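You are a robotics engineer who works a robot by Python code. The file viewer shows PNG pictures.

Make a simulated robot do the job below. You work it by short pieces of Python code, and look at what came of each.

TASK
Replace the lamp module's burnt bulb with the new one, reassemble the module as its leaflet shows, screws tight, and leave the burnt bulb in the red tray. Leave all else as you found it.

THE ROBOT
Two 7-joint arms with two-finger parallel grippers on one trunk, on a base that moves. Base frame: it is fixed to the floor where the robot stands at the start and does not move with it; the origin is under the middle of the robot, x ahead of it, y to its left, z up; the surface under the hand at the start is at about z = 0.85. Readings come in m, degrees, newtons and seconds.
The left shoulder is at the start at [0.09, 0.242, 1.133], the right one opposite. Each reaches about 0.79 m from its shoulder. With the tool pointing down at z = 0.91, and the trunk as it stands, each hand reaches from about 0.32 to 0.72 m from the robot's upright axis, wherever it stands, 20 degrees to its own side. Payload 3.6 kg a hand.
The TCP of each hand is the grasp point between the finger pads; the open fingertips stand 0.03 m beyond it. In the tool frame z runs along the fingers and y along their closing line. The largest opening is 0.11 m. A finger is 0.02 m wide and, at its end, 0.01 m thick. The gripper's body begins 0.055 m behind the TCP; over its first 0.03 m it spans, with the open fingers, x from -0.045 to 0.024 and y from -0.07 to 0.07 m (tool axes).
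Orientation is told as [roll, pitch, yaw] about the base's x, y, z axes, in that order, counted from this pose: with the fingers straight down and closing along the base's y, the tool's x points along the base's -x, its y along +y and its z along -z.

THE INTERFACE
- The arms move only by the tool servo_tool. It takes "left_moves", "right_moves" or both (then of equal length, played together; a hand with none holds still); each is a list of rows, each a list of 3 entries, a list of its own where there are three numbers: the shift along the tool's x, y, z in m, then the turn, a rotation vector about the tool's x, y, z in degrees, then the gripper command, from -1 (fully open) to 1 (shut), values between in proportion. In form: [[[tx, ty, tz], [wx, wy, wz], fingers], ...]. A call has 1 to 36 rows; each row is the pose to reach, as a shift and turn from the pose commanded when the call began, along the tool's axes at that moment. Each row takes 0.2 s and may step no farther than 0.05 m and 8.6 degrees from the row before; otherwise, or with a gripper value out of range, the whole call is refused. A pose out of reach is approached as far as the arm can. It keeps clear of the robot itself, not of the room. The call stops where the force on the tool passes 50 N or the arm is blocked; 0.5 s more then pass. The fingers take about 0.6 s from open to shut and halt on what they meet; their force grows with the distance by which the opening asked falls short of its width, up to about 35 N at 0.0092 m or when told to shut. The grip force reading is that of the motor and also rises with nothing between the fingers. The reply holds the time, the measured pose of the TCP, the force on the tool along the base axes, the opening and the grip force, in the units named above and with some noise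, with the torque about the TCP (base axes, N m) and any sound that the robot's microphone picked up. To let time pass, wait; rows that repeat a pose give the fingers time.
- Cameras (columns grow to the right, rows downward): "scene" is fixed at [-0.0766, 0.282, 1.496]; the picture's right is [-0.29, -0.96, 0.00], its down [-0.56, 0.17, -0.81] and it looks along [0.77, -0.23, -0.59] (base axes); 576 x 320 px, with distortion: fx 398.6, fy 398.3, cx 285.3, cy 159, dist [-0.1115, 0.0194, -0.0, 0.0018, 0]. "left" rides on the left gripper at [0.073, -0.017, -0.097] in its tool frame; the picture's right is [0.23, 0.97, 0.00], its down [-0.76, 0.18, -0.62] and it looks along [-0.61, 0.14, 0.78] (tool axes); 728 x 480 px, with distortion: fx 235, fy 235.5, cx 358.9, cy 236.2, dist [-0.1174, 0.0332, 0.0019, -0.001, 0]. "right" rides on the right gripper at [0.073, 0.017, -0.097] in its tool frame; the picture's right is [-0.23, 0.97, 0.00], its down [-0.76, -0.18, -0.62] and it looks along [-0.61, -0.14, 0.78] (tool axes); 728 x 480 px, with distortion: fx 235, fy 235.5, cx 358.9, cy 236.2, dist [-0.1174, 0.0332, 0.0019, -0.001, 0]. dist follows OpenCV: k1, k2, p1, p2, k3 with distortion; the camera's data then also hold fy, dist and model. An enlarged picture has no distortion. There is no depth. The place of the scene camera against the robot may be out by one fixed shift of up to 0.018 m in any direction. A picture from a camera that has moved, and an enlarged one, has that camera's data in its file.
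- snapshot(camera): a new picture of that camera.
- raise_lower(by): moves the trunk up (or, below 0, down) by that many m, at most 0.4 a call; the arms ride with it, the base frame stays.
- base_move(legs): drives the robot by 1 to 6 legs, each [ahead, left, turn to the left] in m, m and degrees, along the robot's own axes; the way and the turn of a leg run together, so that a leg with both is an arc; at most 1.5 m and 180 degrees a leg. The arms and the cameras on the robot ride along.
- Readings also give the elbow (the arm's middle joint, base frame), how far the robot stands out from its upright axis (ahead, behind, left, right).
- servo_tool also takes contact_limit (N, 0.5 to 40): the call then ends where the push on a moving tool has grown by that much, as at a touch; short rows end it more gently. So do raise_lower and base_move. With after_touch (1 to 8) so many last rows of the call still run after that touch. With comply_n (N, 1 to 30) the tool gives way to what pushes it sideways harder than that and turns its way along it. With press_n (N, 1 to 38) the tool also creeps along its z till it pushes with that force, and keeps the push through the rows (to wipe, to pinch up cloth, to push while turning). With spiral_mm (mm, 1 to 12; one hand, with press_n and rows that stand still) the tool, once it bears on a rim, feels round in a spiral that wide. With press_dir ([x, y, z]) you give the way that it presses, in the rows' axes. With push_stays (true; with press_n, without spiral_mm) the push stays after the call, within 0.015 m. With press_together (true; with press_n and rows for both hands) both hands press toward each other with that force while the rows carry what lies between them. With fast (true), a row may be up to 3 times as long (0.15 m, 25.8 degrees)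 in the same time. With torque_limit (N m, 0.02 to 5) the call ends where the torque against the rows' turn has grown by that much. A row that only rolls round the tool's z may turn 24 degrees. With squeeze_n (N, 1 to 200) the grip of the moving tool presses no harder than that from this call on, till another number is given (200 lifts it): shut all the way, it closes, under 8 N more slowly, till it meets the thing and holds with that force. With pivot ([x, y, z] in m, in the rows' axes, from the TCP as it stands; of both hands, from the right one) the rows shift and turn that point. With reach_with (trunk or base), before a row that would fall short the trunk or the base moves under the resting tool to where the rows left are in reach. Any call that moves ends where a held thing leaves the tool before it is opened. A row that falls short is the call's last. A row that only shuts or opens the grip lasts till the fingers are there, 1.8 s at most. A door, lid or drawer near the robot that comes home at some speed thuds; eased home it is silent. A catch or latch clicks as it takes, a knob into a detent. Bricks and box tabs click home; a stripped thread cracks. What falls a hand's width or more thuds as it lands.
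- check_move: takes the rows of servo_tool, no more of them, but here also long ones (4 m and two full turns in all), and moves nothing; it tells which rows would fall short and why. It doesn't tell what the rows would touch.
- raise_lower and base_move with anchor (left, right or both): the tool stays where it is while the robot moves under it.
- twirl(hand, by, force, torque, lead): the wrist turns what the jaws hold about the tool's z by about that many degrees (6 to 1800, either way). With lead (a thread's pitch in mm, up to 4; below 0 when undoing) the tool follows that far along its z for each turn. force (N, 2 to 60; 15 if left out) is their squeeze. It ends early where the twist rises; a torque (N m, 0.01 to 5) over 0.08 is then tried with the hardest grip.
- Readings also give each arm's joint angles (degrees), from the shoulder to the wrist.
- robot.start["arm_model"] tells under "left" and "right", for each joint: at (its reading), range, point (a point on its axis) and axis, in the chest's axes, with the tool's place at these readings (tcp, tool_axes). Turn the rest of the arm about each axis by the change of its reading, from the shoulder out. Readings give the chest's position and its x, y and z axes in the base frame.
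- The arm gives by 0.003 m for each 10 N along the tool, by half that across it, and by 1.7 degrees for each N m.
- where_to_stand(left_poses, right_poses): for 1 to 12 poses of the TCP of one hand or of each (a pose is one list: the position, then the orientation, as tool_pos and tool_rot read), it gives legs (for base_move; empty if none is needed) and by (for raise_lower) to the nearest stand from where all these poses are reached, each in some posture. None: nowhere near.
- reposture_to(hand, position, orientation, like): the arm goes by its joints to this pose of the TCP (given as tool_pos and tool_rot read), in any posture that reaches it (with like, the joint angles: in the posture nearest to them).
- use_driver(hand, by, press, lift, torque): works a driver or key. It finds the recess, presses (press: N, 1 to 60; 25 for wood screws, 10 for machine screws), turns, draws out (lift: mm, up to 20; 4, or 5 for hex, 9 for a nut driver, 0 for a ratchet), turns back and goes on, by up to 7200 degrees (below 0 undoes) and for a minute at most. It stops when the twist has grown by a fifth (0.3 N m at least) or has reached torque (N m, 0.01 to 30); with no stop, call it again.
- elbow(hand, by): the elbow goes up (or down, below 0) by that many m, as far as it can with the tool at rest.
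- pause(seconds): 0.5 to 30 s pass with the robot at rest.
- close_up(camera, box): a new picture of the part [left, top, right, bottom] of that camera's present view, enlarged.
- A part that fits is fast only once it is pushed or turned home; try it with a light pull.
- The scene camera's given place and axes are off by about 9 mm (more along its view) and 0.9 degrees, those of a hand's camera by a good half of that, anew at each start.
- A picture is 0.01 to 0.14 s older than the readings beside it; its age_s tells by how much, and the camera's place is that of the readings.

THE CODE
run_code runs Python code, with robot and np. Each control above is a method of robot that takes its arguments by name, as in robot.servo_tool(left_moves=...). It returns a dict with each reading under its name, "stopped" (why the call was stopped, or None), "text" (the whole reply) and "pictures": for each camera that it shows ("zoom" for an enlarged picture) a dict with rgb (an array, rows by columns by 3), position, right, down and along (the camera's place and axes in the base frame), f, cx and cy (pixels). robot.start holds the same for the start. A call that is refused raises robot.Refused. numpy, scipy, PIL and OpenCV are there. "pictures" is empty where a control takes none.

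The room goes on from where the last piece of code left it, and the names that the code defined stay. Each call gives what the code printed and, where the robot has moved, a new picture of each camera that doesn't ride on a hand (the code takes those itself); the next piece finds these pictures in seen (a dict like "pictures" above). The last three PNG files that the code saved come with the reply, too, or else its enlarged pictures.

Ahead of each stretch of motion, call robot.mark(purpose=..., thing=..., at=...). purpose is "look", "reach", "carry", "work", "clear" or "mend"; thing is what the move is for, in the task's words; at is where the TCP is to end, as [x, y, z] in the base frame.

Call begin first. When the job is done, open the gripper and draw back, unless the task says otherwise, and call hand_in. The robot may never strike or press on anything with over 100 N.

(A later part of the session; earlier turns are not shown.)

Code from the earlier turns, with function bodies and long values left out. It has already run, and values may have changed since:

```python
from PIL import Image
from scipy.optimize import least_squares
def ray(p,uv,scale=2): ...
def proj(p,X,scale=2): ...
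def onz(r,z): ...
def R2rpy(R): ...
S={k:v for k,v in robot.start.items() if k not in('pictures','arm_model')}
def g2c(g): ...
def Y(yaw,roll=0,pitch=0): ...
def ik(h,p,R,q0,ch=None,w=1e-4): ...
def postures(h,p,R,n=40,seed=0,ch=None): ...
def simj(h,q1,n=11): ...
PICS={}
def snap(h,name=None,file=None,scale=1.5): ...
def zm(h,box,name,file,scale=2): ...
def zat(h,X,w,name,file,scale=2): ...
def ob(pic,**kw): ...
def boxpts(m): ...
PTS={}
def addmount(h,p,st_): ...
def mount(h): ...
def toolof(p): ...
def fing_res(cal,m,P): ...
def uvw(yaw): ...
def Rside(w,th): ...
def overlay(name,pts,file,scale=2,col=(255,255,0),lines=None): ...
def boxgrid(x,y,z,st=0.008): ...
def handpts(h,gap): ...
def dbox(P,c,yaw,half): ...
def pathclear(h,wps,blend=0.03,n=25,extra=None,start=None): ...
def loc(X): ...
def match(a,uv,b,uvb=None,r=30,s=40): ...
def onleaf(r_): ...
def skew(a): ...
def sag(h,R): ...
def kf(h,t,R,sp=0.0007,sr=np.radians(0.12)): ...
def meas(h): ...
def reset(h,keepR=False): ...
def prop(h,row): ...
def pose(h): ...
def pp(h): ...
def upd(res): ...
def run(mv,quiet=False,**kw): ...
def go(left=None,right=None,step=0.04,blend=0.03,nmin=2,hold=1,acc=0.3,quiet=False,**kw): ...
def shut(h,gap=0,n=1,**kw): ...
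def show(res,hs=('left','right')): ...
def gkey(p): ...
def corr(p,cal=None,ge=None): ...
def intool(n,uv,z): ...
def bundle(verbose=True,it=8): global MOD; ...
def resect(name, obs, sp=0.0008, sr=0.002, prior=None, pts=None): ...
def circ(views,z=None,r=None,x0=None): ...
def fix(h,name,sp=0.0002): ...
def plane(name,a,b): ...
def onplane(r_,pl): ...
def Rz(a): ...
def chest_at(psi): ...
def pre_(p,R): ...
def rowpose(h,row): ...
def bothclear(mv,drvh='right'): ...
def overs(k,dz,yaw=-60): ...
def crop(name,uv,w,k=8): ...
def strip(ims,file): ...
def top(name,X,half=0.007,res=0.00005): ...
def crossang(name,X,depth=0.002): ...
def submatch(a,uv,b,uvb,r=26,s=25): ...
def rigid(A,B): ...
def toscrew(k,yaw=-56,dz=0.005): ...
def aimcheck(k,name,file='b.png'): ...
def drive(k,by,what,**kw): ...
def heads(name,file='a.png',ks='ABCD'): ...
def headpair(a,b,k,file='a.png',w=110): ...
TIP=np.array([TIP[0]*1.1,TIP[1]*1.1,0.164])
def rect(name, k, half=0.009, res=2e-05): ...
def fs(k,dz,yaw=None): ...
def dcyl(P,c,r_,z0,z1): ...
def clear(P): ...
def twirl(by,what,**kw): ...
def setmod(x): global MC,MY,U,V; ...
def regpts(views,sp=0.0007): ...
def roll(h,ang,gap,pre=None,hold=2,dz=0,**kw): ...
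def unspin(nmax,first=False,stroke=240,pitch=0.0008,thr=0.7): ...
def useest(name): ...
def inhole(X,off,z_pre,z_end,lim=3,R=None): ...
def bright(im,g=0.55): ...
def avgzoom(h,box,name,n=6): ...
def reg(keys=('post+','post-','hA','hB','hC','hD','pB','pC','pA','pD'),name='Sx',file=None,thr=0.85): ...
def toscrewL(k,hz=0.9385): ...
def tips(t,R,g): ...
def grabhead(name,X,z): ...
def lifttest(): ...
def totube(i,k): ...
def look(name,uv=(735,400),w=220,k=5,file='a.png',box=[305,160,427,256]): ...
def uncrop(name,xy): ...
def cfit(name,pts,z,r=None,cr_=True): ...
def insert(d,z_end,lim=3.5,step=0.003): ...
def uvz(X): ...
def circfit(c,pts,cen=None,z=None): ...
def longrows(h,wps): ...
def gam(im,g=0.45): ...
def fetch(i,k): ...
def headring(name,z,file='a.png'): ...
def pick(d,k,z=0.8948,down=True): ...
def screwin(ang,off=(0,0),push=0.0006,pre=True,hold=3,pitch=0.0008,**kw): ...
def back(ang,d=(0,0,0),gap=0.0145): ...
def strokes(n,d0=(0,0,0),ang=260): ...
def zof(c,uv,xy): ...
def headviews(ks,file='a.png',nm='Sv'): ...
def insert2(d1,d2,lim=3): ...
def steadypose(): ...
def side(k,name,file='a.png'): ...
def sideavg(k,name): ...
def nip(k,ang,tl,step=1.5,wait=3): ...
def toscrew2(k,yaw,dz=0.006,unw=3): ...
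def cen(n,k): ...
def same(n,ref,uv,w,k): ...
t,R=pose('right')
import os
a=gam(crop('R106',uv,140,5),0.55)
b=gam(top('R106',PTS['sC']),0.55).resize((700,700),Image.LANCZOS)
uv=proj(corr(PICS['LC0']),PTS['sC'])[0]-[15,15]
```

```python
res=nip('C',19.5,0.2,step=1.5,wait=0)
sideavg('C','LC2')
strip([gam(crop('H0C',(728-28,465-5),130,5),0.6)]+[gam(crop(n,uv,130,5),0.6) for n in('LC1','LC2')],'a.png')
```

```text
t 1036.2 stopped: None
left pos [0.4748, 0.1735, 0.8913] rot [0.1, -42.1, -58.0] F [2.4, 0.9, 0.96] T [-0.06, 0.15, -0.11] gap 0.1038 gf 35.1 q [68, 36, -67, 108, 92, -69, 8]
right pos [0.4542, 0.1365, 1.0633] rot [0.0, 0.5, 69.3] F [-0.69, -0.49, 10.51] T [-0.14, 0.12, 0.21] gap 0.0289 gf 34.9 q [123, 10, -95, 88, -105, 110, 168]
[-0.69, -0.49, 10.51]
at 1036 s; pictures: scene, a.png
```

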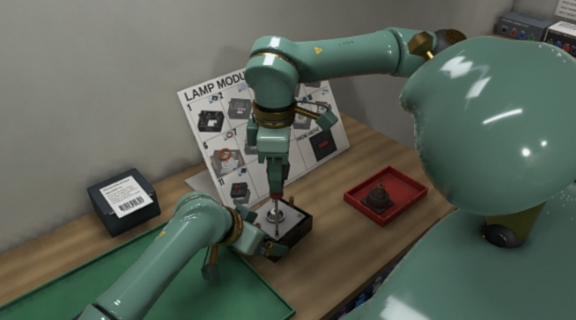

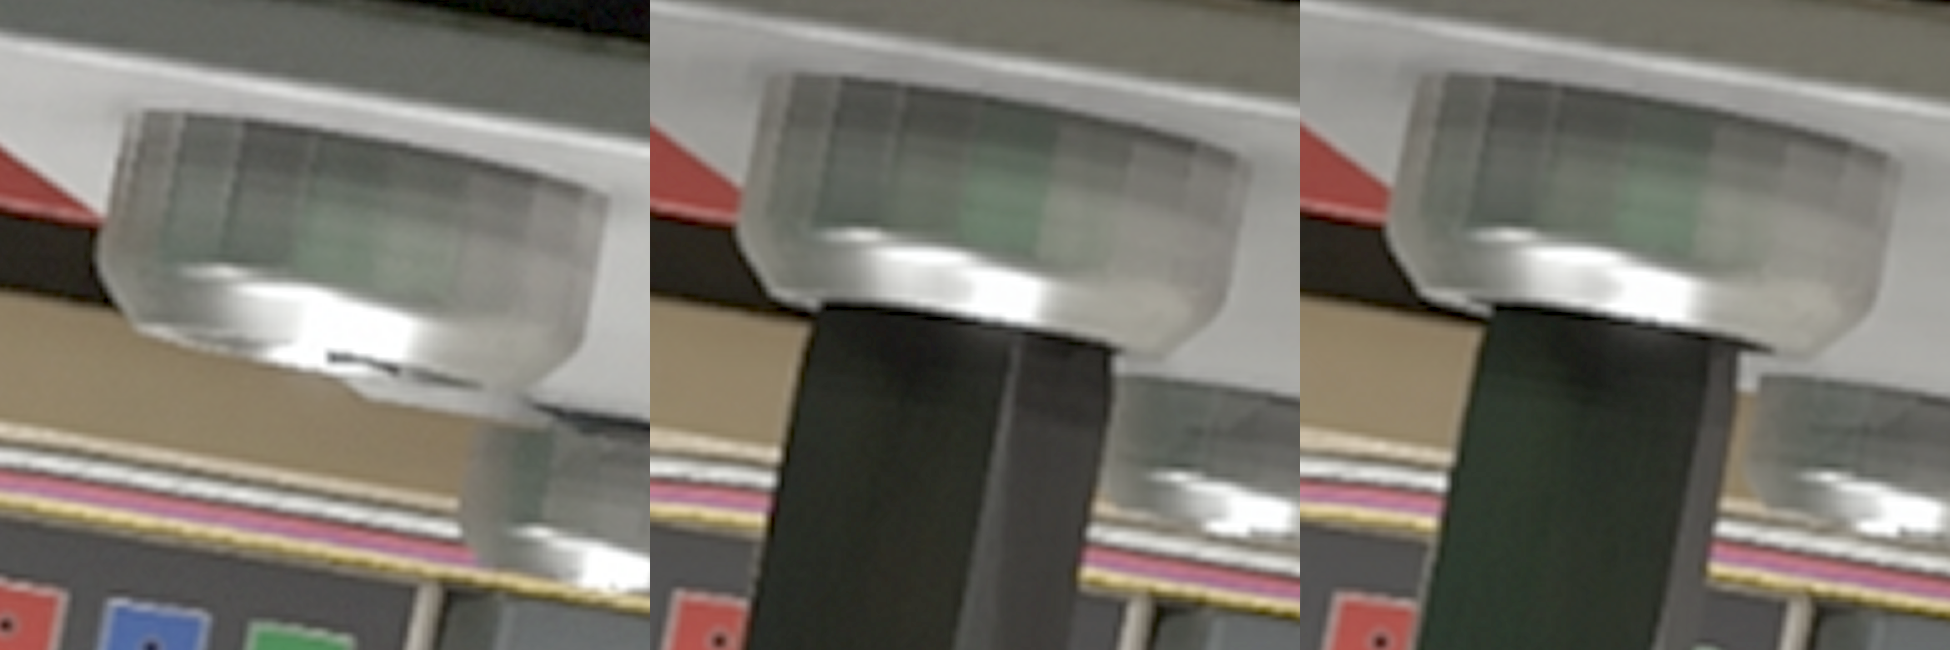

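```python
print(res['text'])
from scipy import ndimage as ndi
def gray(n): return np.asarray(PICS[n]['rgb'],float).mean(2)
def shift(n1,n2,box):
    a=gray(n1); b=gray(n2); x0,y0,x1,y1=box; yy,xx=np.mgrid[y0:y1,x0:x1]
    off=np.array([PICS[n2]['cx']-PICS[n1]['cx'],PICS[n2]['cy']-PICS[n1]['cy']]); A=a[y0:y1,x0:x1]
    def f(p):
        B=ndi.map_coordinates(b,[yy+p[1]+off[1],xx+p[0]+off[0]],order=3); return ((B-B.mean())/B.std()-(A-A.mean())/A.std()).ravel()
    s=least_squares(f,[0,0],diff_step=None,x_scale=0.3); return s.x.round(2)
print(uv/2)
Image.fromarray(np.clip(PICS['LC2']['rgb'],0,255).astype(np.uint8)).crop((290,170,430,270)).resize((1400,1000),Image.BICUBIC).save('a.png')
```

```text
time: 1036.2
left_tool_pos: [0.4748, 0.1735, 0.8913]
left_tool_rot: [0.1, -42.1, -58.0]
left_ft_force: [1.8, 1.9, 0.7]
left_mean force: [2.4, 0.9, 0.96]
left_torque: [-0.06, 0.15, -0.11]
left_finger_gap: 0.1038
left_grip_force: 35.1
left_joint angles: [68.4, 35.8, -66.8, 108.1, 91.7, -68.7, 7.9]
left_elbow: [0.1996, 0.4776, 0.9951]
right_tool_pos: [0.4542, 0.1365, 1.0633]
right_tool_rot: [0.0, 0.5, 69.3]
right_ft_force: [-0.4, -1.5, 13.8]
right_mean force: [-0.69, -0.49, 10.51]
right_torque: [-0.14, 0.12, 0.21]
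right_finger_gap: 0.0289
right_grip_force: 34.9
right_joint angles: [122.7, 10.3, -94.6, 87.9, -104.7, 110.3, 168.0]
right_elbow: [0.4447, -0.1524, 1.2428]
right joints allow a turn about the tool's z of: [0.0, -340.0]
trunk travel left (down, up): [-0.248, 0.515]
robot x, y, heading: [0.0018, 0.0045, 16.3]
stands out: [0.571, 0.294, 0.473, 0.328]
chest position: [0.0687, 0.0197, 1.1355]
chest axes: [[0.941, 0.2747, -0.1976], [-0.2802, 0.9599, 0.0], [0.1896, 0.0554, 0.9803]]
[369.2419 228.0975]
at 1036 s; pictures: a.png
```

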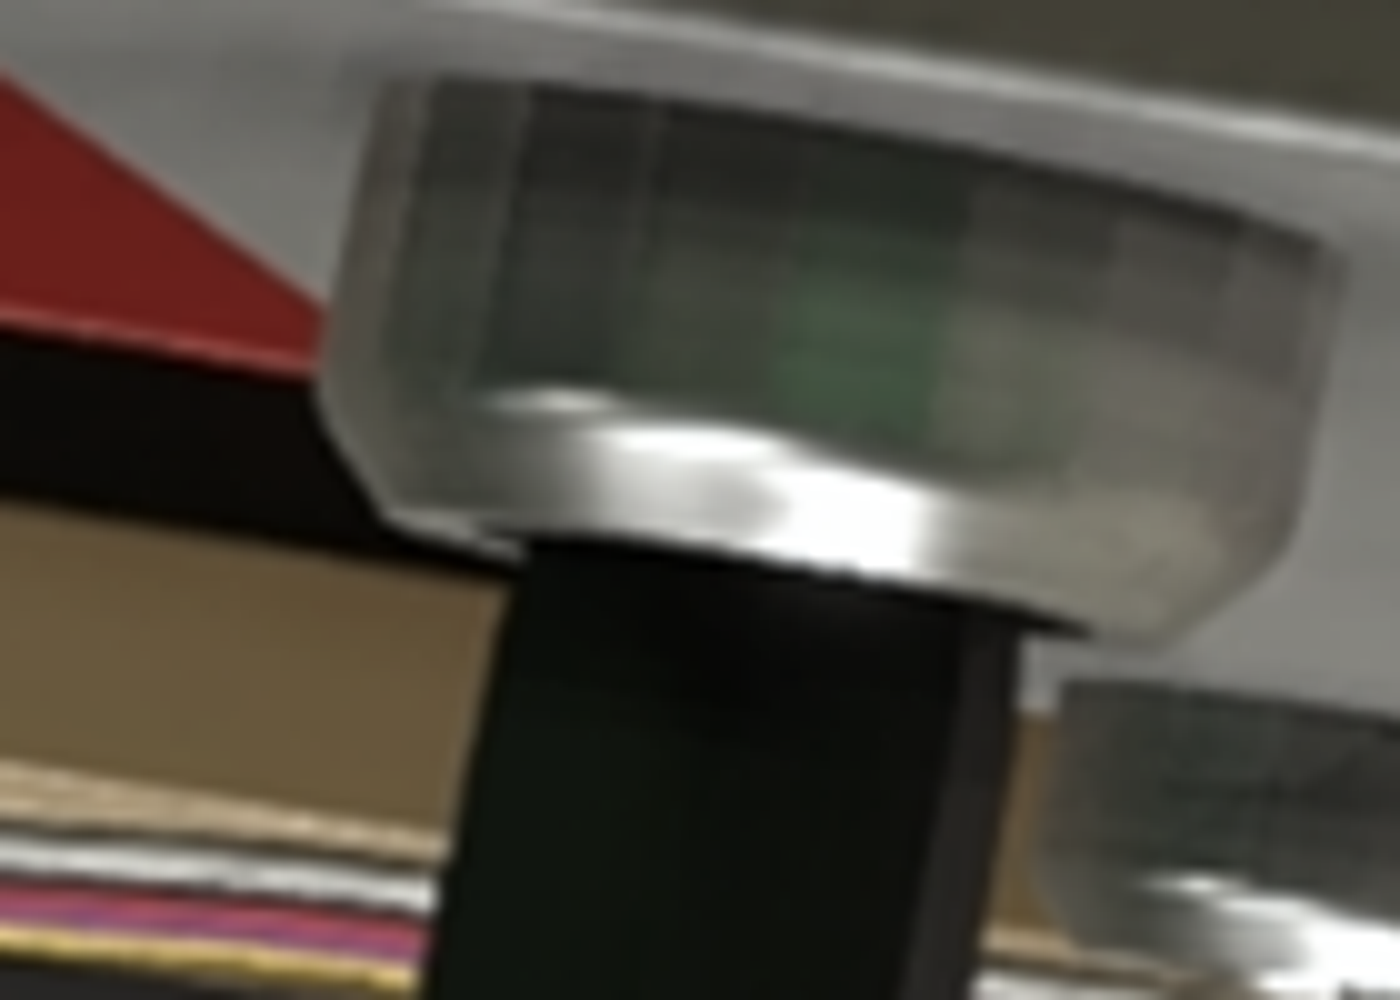

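```python
def edge_y(n,x,y0,y1,sign,ref):
    g=gray(n); off=np.array([PICS[n]['cx']-PICS[ref]['cx'],PICS[n]['cy']-PICS[ref]['cy']]); ys=np.arange(y0,y1,0.05); out=[]
    for xx in x:
        v=ndi.map_coordinates(ndi.gaussian_filter(g,0.6),[ys+off[1],np.full_like(ys,xx+off[0])],order=3); d=sign*np.gradient(v); out.append(ys[d.argmax()])
    return np.mean(out)
for n in ('LC0','LC1','LC2'):
    pe=edge_y(n,range(350,400,2),169,182,+1,'LC2'); jn=edge_y(n,range(350,385,2),176,190,-1,'LC2'); ch=edge_y(n,np.arange(324,328,0.5),210,226,-1,'LC2'); tp=edge_y(n,np.arange(329,333,0.5),219,228,-1,'LC2'); rc=edge_y(n,np.arange(410,417,0.5),222,236,+1,'LC2'); sp=edge_y(n,np.arange(366,380,1),220,232,-1,'LC2')
    print(n,PICS[n]['f'],'plate',round(pe,2),'junction',round(jn-pe,2),'chamferL',round(ch-pe,2),'topL',round(tp-pe,2),'chamferR',round(rc-pe,2),'rim',round(sp-pe,2))
```

```text
LC0 1349.7 plate 174.13 junction 7.07 chamferL 43.86 topL 48.33 chamferR 54.85 rim 52.05
LC1 1349.7 plate 173.86 junction 6.78 chamferL 44.14 topL 48.8 chamferR 55.34 rim 52.52
LC2 1349.7 plate 173.74 junction 7.14 chamferL 44.29 topL 48.85 chamferR 55.43 rim 52.58
at 1036 s; pictures: none, as the robot has not moved
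```

```python
avgzoom('right',[303,116,425,196],'R107',8); useest('R107'); t,R=pose('right')
uv2=proj(corr(PICS['R107']),PTS['sC'])[0]
strip([gam(crop('R106',(600,290),100,7),0.55),gam(crop('R107',(600,290),100,7),0.55)],'a.png')
T=[]
for i in range(4):
    r_=upd(robot.pause(seconds=0.5)); T.append([*r_['right_torque'],*r_['right_mean force'],r_['left_torque'][2]])
print(np.array(T))
```

```text
[[-0.1   0.14  0.24 -0.72 -0.36 12.5  -0.11]
 [-0.1   0.12  0.29 -0.91 -0.66 12.34 -0.2 ]
 [-0.12  0.19  0.19 -0.89 -0.67 12.4  -0.16]
 [-0.14  0.12  0.23 -1.25 -0.84 12.09 -0.17]]
at 1038 s; pictures: scene, a.png
```

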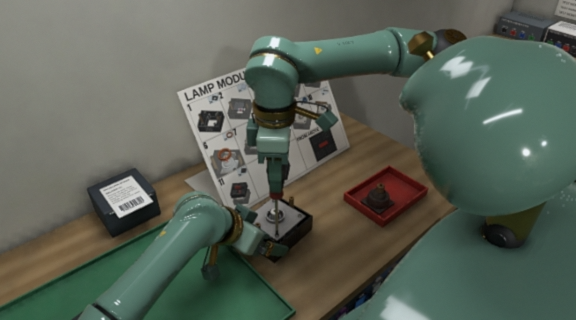

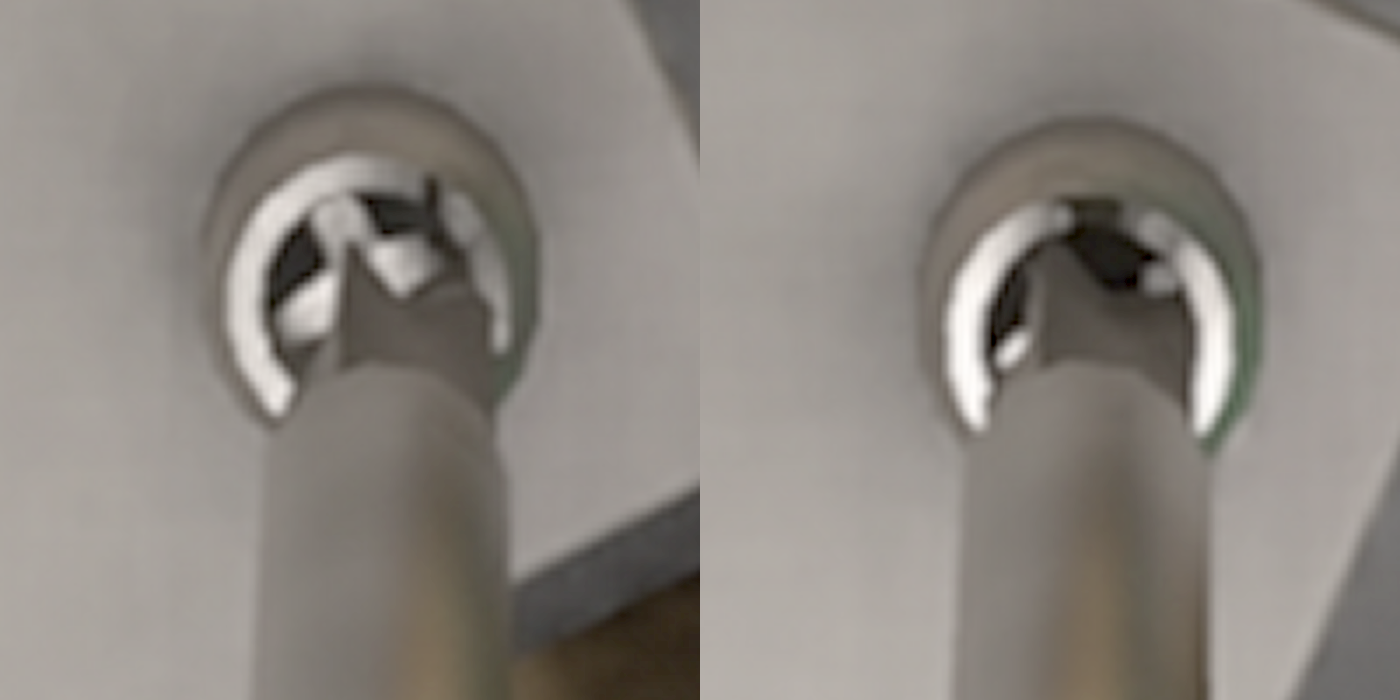

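```python
def same2(n,ref,uv,w,k):
    p=PICS[n]; q=PICS[ref]; x=(np.array(uv)/2-np.array([q['cx'],q['cy']]))/q['f']; u2=x*p['f']+np.array([p['cx'],p['cy']]); w2=w/2*p['f']/q['f']
    im=Image.fromarray(np.clip(np.asarray(p['rgb'],float),0,255).astype(np.uint8))
    return gam(im.transform((w*k,w*k),Image.EXTENT,(u2[0]-w2/2,u2[1]-w2/2,u2[0]+w2/2,u2[1]+w2/2),Image.BICUBIC),0.6)
print(PICS['H0A']['rgb'].shape)
strip([same2(n,'H1D',(715,450),130,5) for n in ('H1D','H2D','H3D')],'a.png')
strip([same2(n,'H2C',(715,450),130,5) for n in ('H2C','H3C','H4C')],'b.png')
strip([same2(n,'H0B',(728,455),130,5) for n in ('H0B','L93','L94')],'c.png')
```

```text
(479, 728, 3)
at 1038 s; pictures: a.png, b.png, c.png
```

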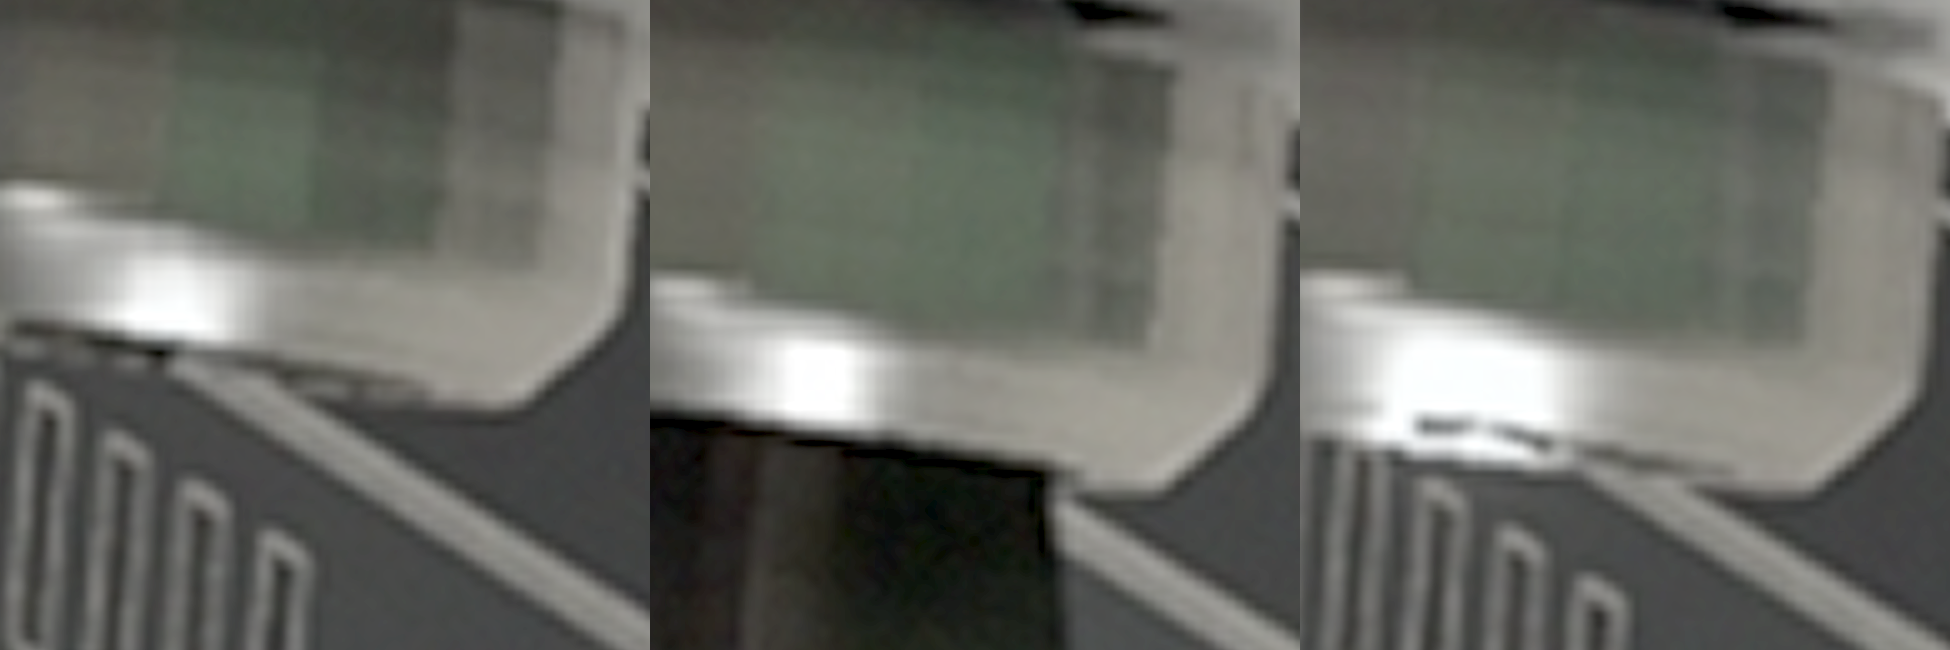

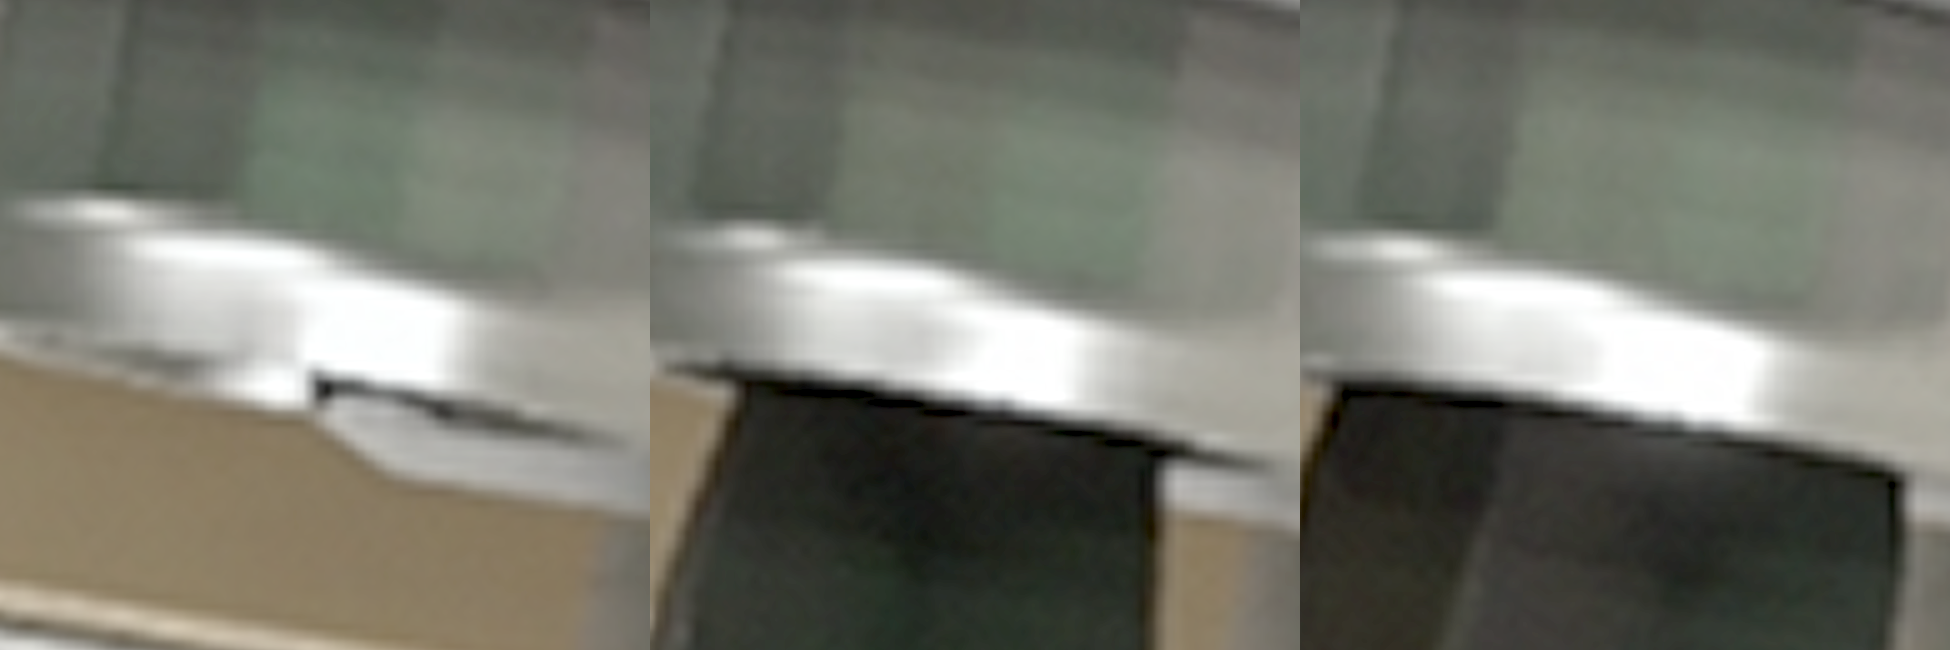

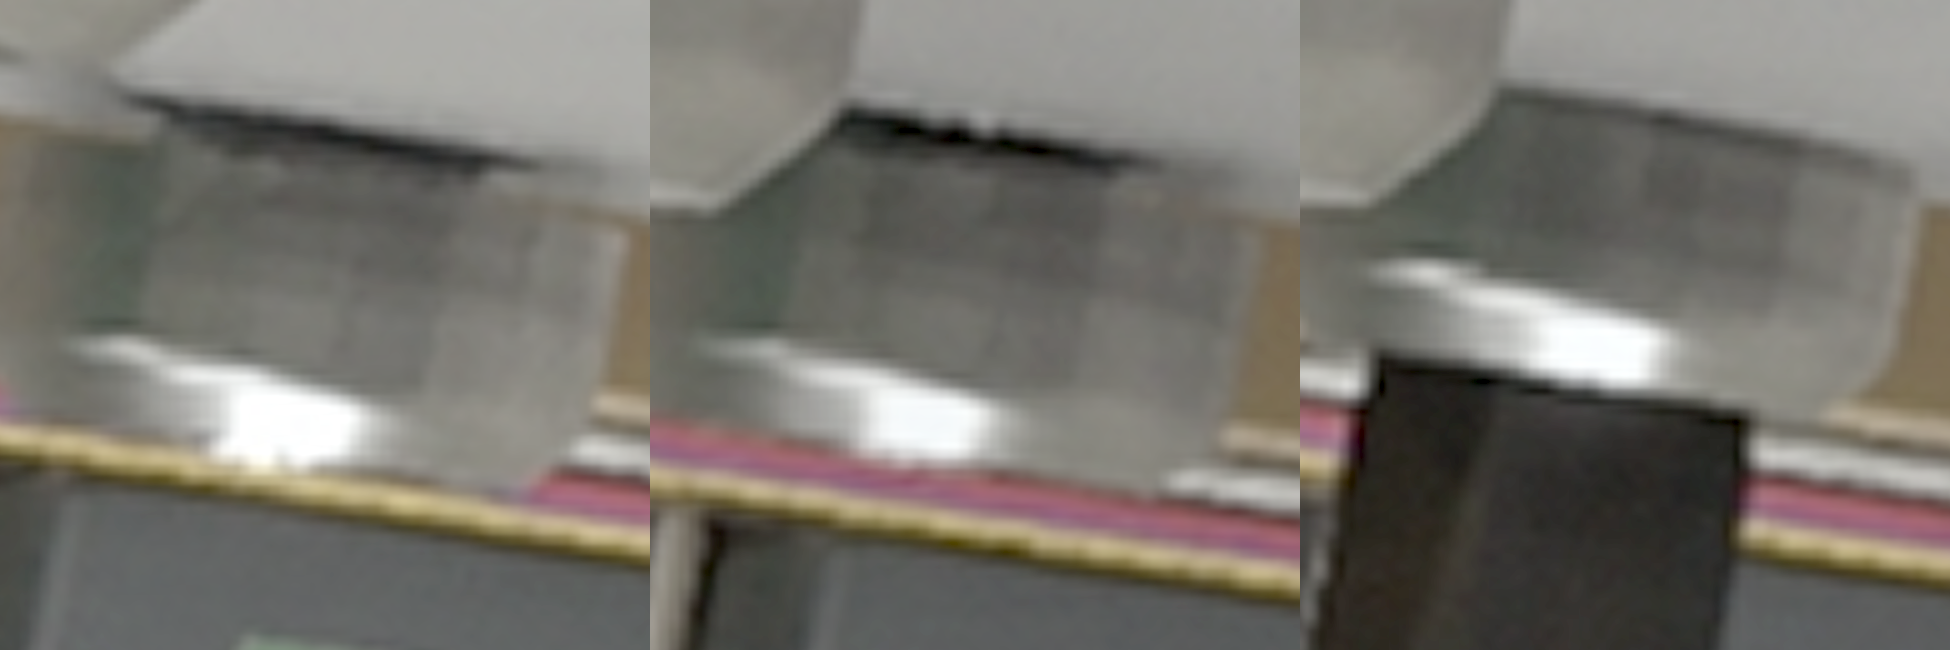

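```python
t,R=pose('right')
cc=corr(PICS['R107']); uvh=np.array([600,290])+ (np.array([1091-700,338])-350)/7
Xh=onz(ray(cc,uvh),PTS['sC'][2]); TIP2=cc['tR'].T@(Xh-cc['tt']); print(TIP2*1000,(Xh-PTS['sC'])*1000)
TIP=np.r_[TIP2[:2],0.164]
def rewind(ang,up=0.0075):
    t,R=pose('right'); P=t+R@TIP; y0=R2rpy(R)[2]
    def at(dz,a): R1=Rz(a)@R; return (P+[0,0,dz]-R1@TIP,R1)
    wps=[at(0.002,4),at(up,5)]+[at(up,a) for a in np.linspace(20,ang,5)]
    return go(right=wps,step=0.04,blend=0.002,hold=1,acc=0.15)
robot.mark(purpose='work',thing='screw C, reset the driver for another quarter turn',at=t.tolist())
rewind(90+4)
avgzoom('right',[303,116,425,196],'R108',6); useest('R108'); 
strip([gam(crop('R107',(600,290),100,7),0.55),gam(crop('R108',(600,290),100,7),0.55)],'a.png'); side('C','L109','b.png')
```

```text
[ -0.6986  -0.2339 157.6112] [-1.0532 -2.1852  0.    ]
t 1041.9 stopped: None
right pos [0.4539, 0.1366, 1.066] rot [-0.1, 0.7, 162.8] F [-0.2, 0.1, -0.2] T [0.05, 0.09, -0.03] gap 0.0289 gf 35.0 q [126, 10, -99, 89, -99, 105, 76]
  innov mm [ 0.5  0.8 -2.4] [-0.4 -2.5  0.3] deg [-0.01 -0.28 -0.51]
right est [0.4535 0.1354 1.0673] [ -0.08   0.57 162.92] sd [0.4 0.4 0.4]
at 1042 s; pictures: scene, a.png, b.png
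```

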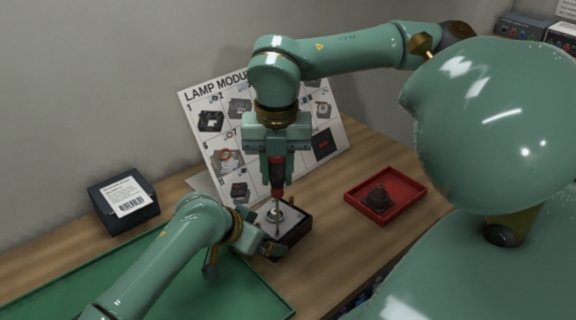

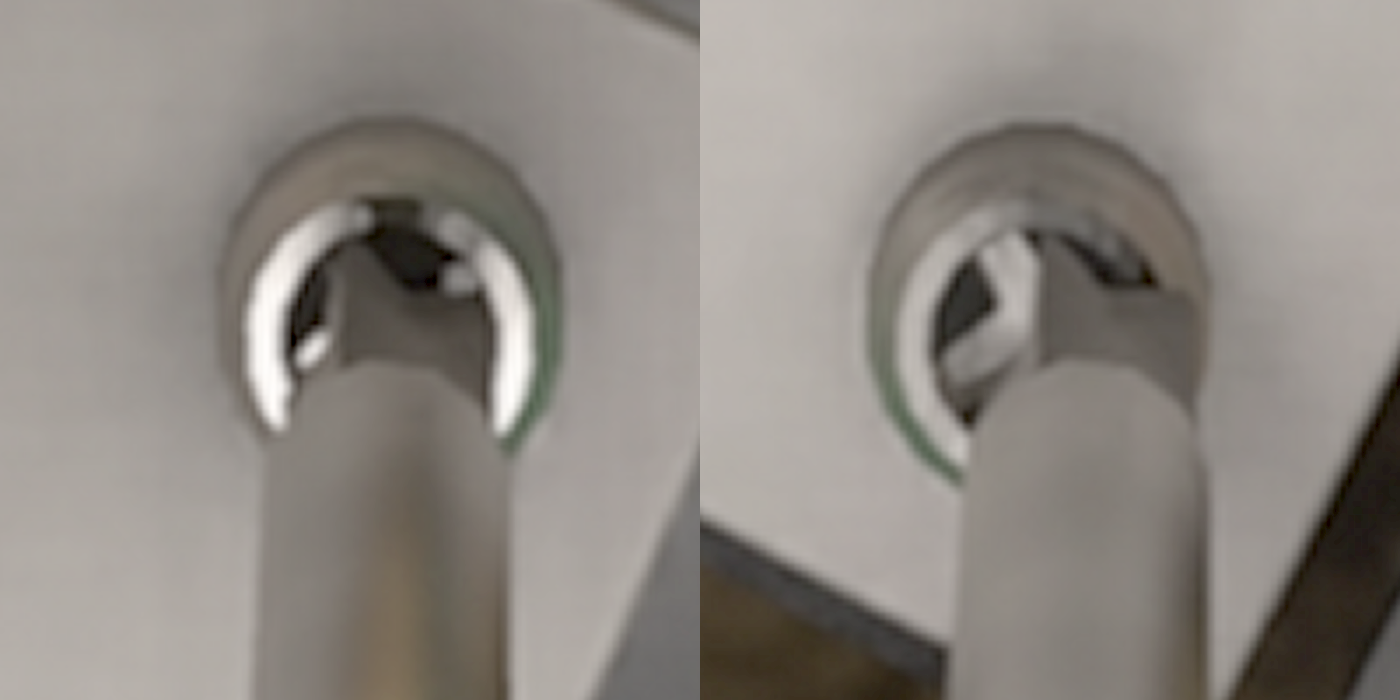

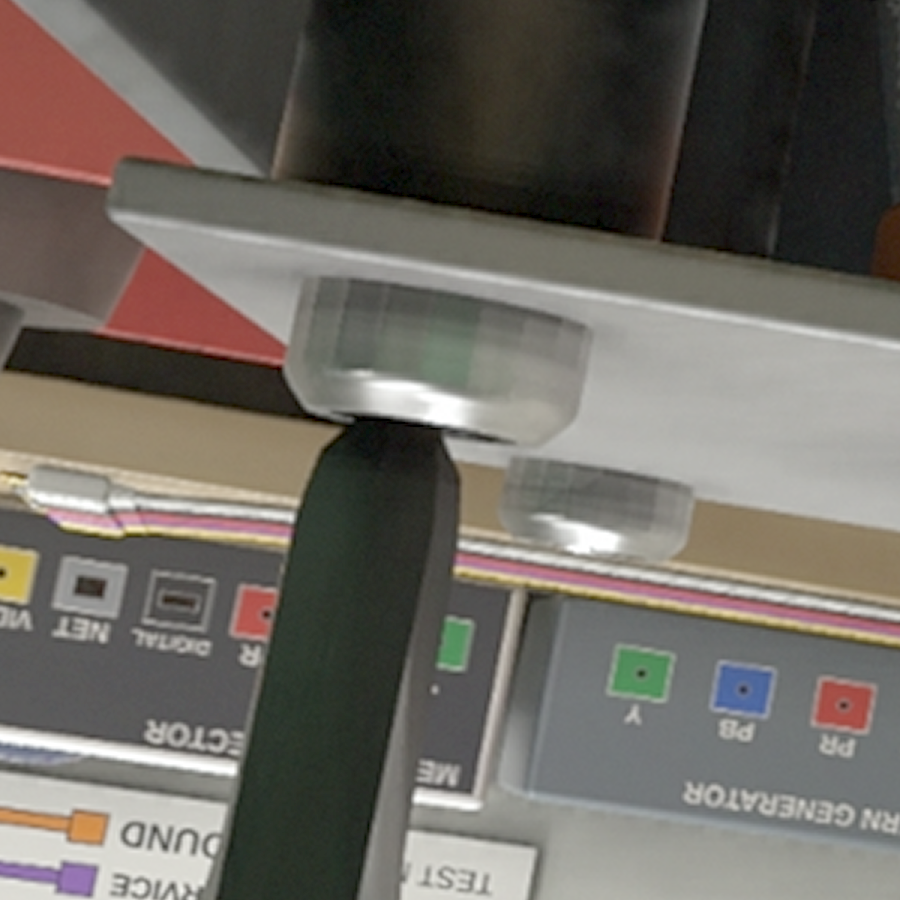

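```python
def tq(n=3):
    T=[S['right_torque'][2]]
    for i in range(n): T.append(upd(robot.pause(seconds=0.5))['right_torque'][2])
    print('twist',T,round(np.mean(T),3)); return np.mean(T)
t,R=pose('right'); go(right=[(t+R@[0,0.001,0.0015],R)],step=0.002,hold=0,quiet=True)
res=nip('C',28,0.34,step=2.0,wait=3); tq(3)
sideavg('C','LC3')
strip([gam(crop(n,uv,130,5),0.6) for n in('LC2','LC3')],'a.png')
```

```text
t 1047.2 stopped: None
left pos [0.4748, 0.1731, 0.8913] rot [0.2, -42.0, -58.0] F [1.89, -0.46, 1.16] T [0.01, 0.14, -0.15] gap 0.1038 gf 35.0 q [68, 36, -67, 108, 92, -69, 8]
right pos [0.4544, 0.1361, 1.0629] rot [-0.4, 0.5, 135.4] F [-0.76, 0.25, 10.44] T [0.01, 0.11, 0.32] gap 0.0289 gf 35.0 q [125, 10, -98, 89, -101, 106, 103]
[-0.76, 0.25, 10.44]
twist [0.32, 0.29, 0.28, 0.27] 0.29
at 1049 s; pictures: scene, a.png
```

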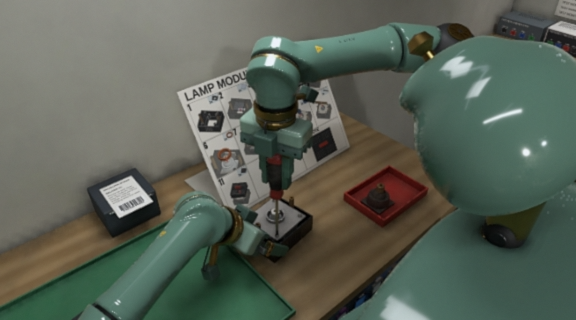

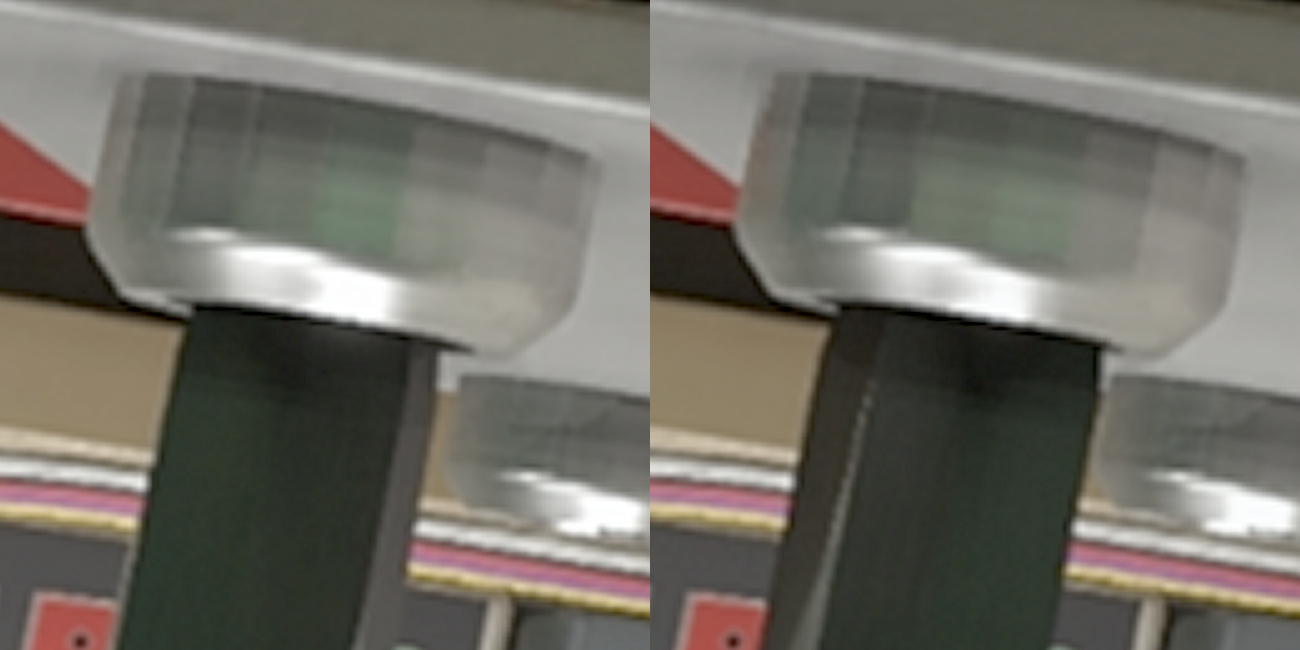

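```python
res=nip('C',44,0.17,step=3.0,wait=0); tq(3)
```

```text
t 1053.9 stopped: None
left pos [0.4748, 0.1731, 0.8913] rot [0.2, -42.0, -58.2] F [2.19, -0.84, 1.18] T [0.09, 0.07, -0.27] gap 0.1038 gf 35.4 q [68, 36, -67, 108, 92, -69, 8]
right pos [0.4535, 0.1365, 1.0632] rot [-0.5, 0.2, 91.5] F [-1.19, -0.36, 10.74] T [0.0, 0.15, 0.38] gap 0.0289 gf 35.7 q [124, 10, -96, 89, -104, 109, 147]
[-1.19, -0.36, 10.74]
twist [0.38, 0.42, 0.36, 0.36] 0.38
at 1055 s; pictures: scene
```

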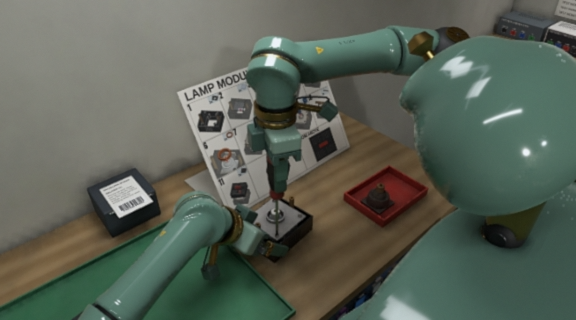

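```python
tp=intool('R107',uvh,0.1605); print(tp); TIP=np.r_[tp[:2]/1000,0.164]
def second(k,yaw,dz=0.0035):
    reset('right'); t,R=pose('right'); robot.mark(purpose='reach',thing='screw '+k+' with the driver, second pass',at=overs(k,-0.003,yaw)[0].tolist())
    y0=R2rpy(R)[2]; y0=y0-360 if y0>60 else y0; R1=R@Rz(-4)
    p1=overs(k,0.028,yaw)[0]; p0=np.r_[t[:2],p1[2]+0.003]
    wps=[(t+[0,0,0.004],R1),(t+[0,0,0.013],R1),(p0,Y(y0+0.15*(yaw-y0))),(p1,Y(yaw-0.1*(yaw-y0))),overs(k,dz+0.002,yaw)]
    go(right=wps,step=0.04,blend=0.008,hold=2,quiet=True); pp('right')
    avgzoom('right',[303,116,425,196],'Ra',5); useest('Ra'); a=gam(crop('Ra',(600,280),100,7),0.55)
    b=side(k,'La',None).resize((700,700)); strip([a,b],'a.png')
second('D',-158.4)
```

```text
[ -1.4819  -0.4455 160.5   ]
right est [0.5189 0.1759 1.0724] [   0.21    0.08 -158.88] sd [0.4 0.4 0.4]
at 1061 s; pictures: scene, a.png
```

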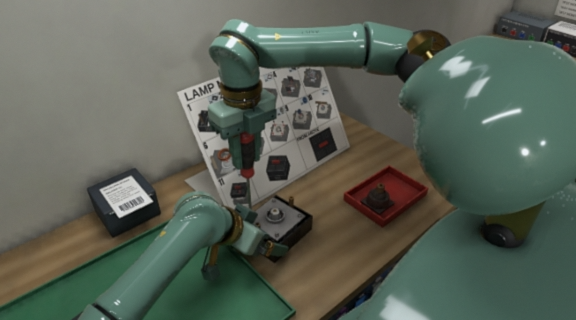

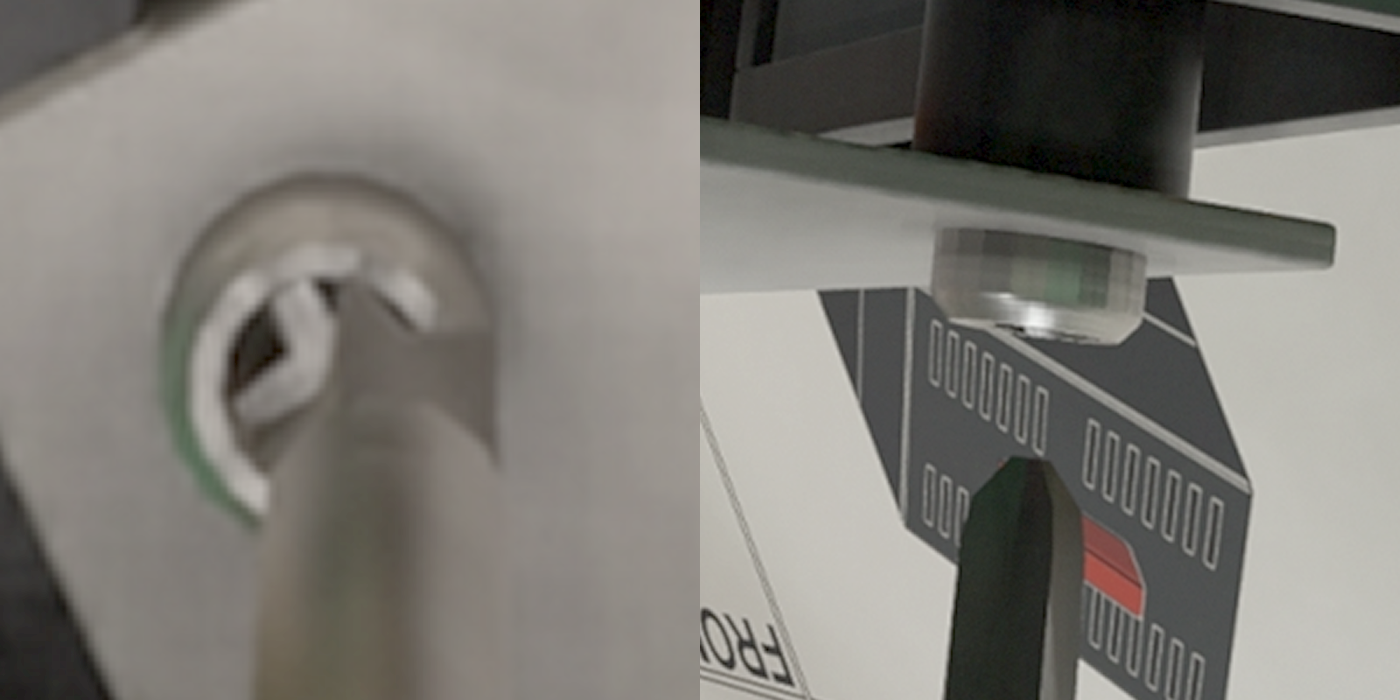

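```python
tp=intool('R107',(611.7,286.6),0.1605); TIP=np.r_[tp[:2]/1000,0.164]; print(tp)
def setin(px,h):
    uv_=np.array([600,280])+(np.array(px)-350)/3.5; q=intool('Ra',uv_,0.164+h/1000); d=q[:2]/1000-TIP[:2]; print('offset mm',d*1000)
    t,R=pose('right'); go(right=[(t+R@np.r_[d,0.001],R),(t+R@np.r_[d,h/1000+0.001],R)],step=0.002,blend=0.001,hold=0,quiet=True,contact_limit=5,acc=0.1); print(S['stopped'],S['right_ft_force'])
setin((327,378),4.9)
res=nip('D',27,0.42,step=3.0,wait=3); tq(2); side('D','La')
```

```text
[ -1.459    0.1005 160.5   ]
offset mm [-2.0164 -2.2808]
None [0.3, -0.4, -0.9]
t 1065.8 stopped: None
left pos [0.4747, 0.1737, 0.8913] rot [0.3, -42.0, -58.2] F [1.4, 1.75, 0.82] T [0.01, 0.04, -0.23] gap 0.1038 gf 34.7 q [68, 36, -67, 108, 92, -69, 8]
right pos [0.5158, 0.1764, 1.064] rot [0.0, 0.4, 174.9] F [0.58, -0.78, 11.45] T [-0.14, -0.03, 0.36] gap 0.0289 gf 34.8 q [124, 0, -103, 64, -98, 108, 48]
[0.58, -0.78, 11.45]
twist [0.36, 0.35, 0.35] 0.353
at 1067 s; pictures: scene, a.png
```

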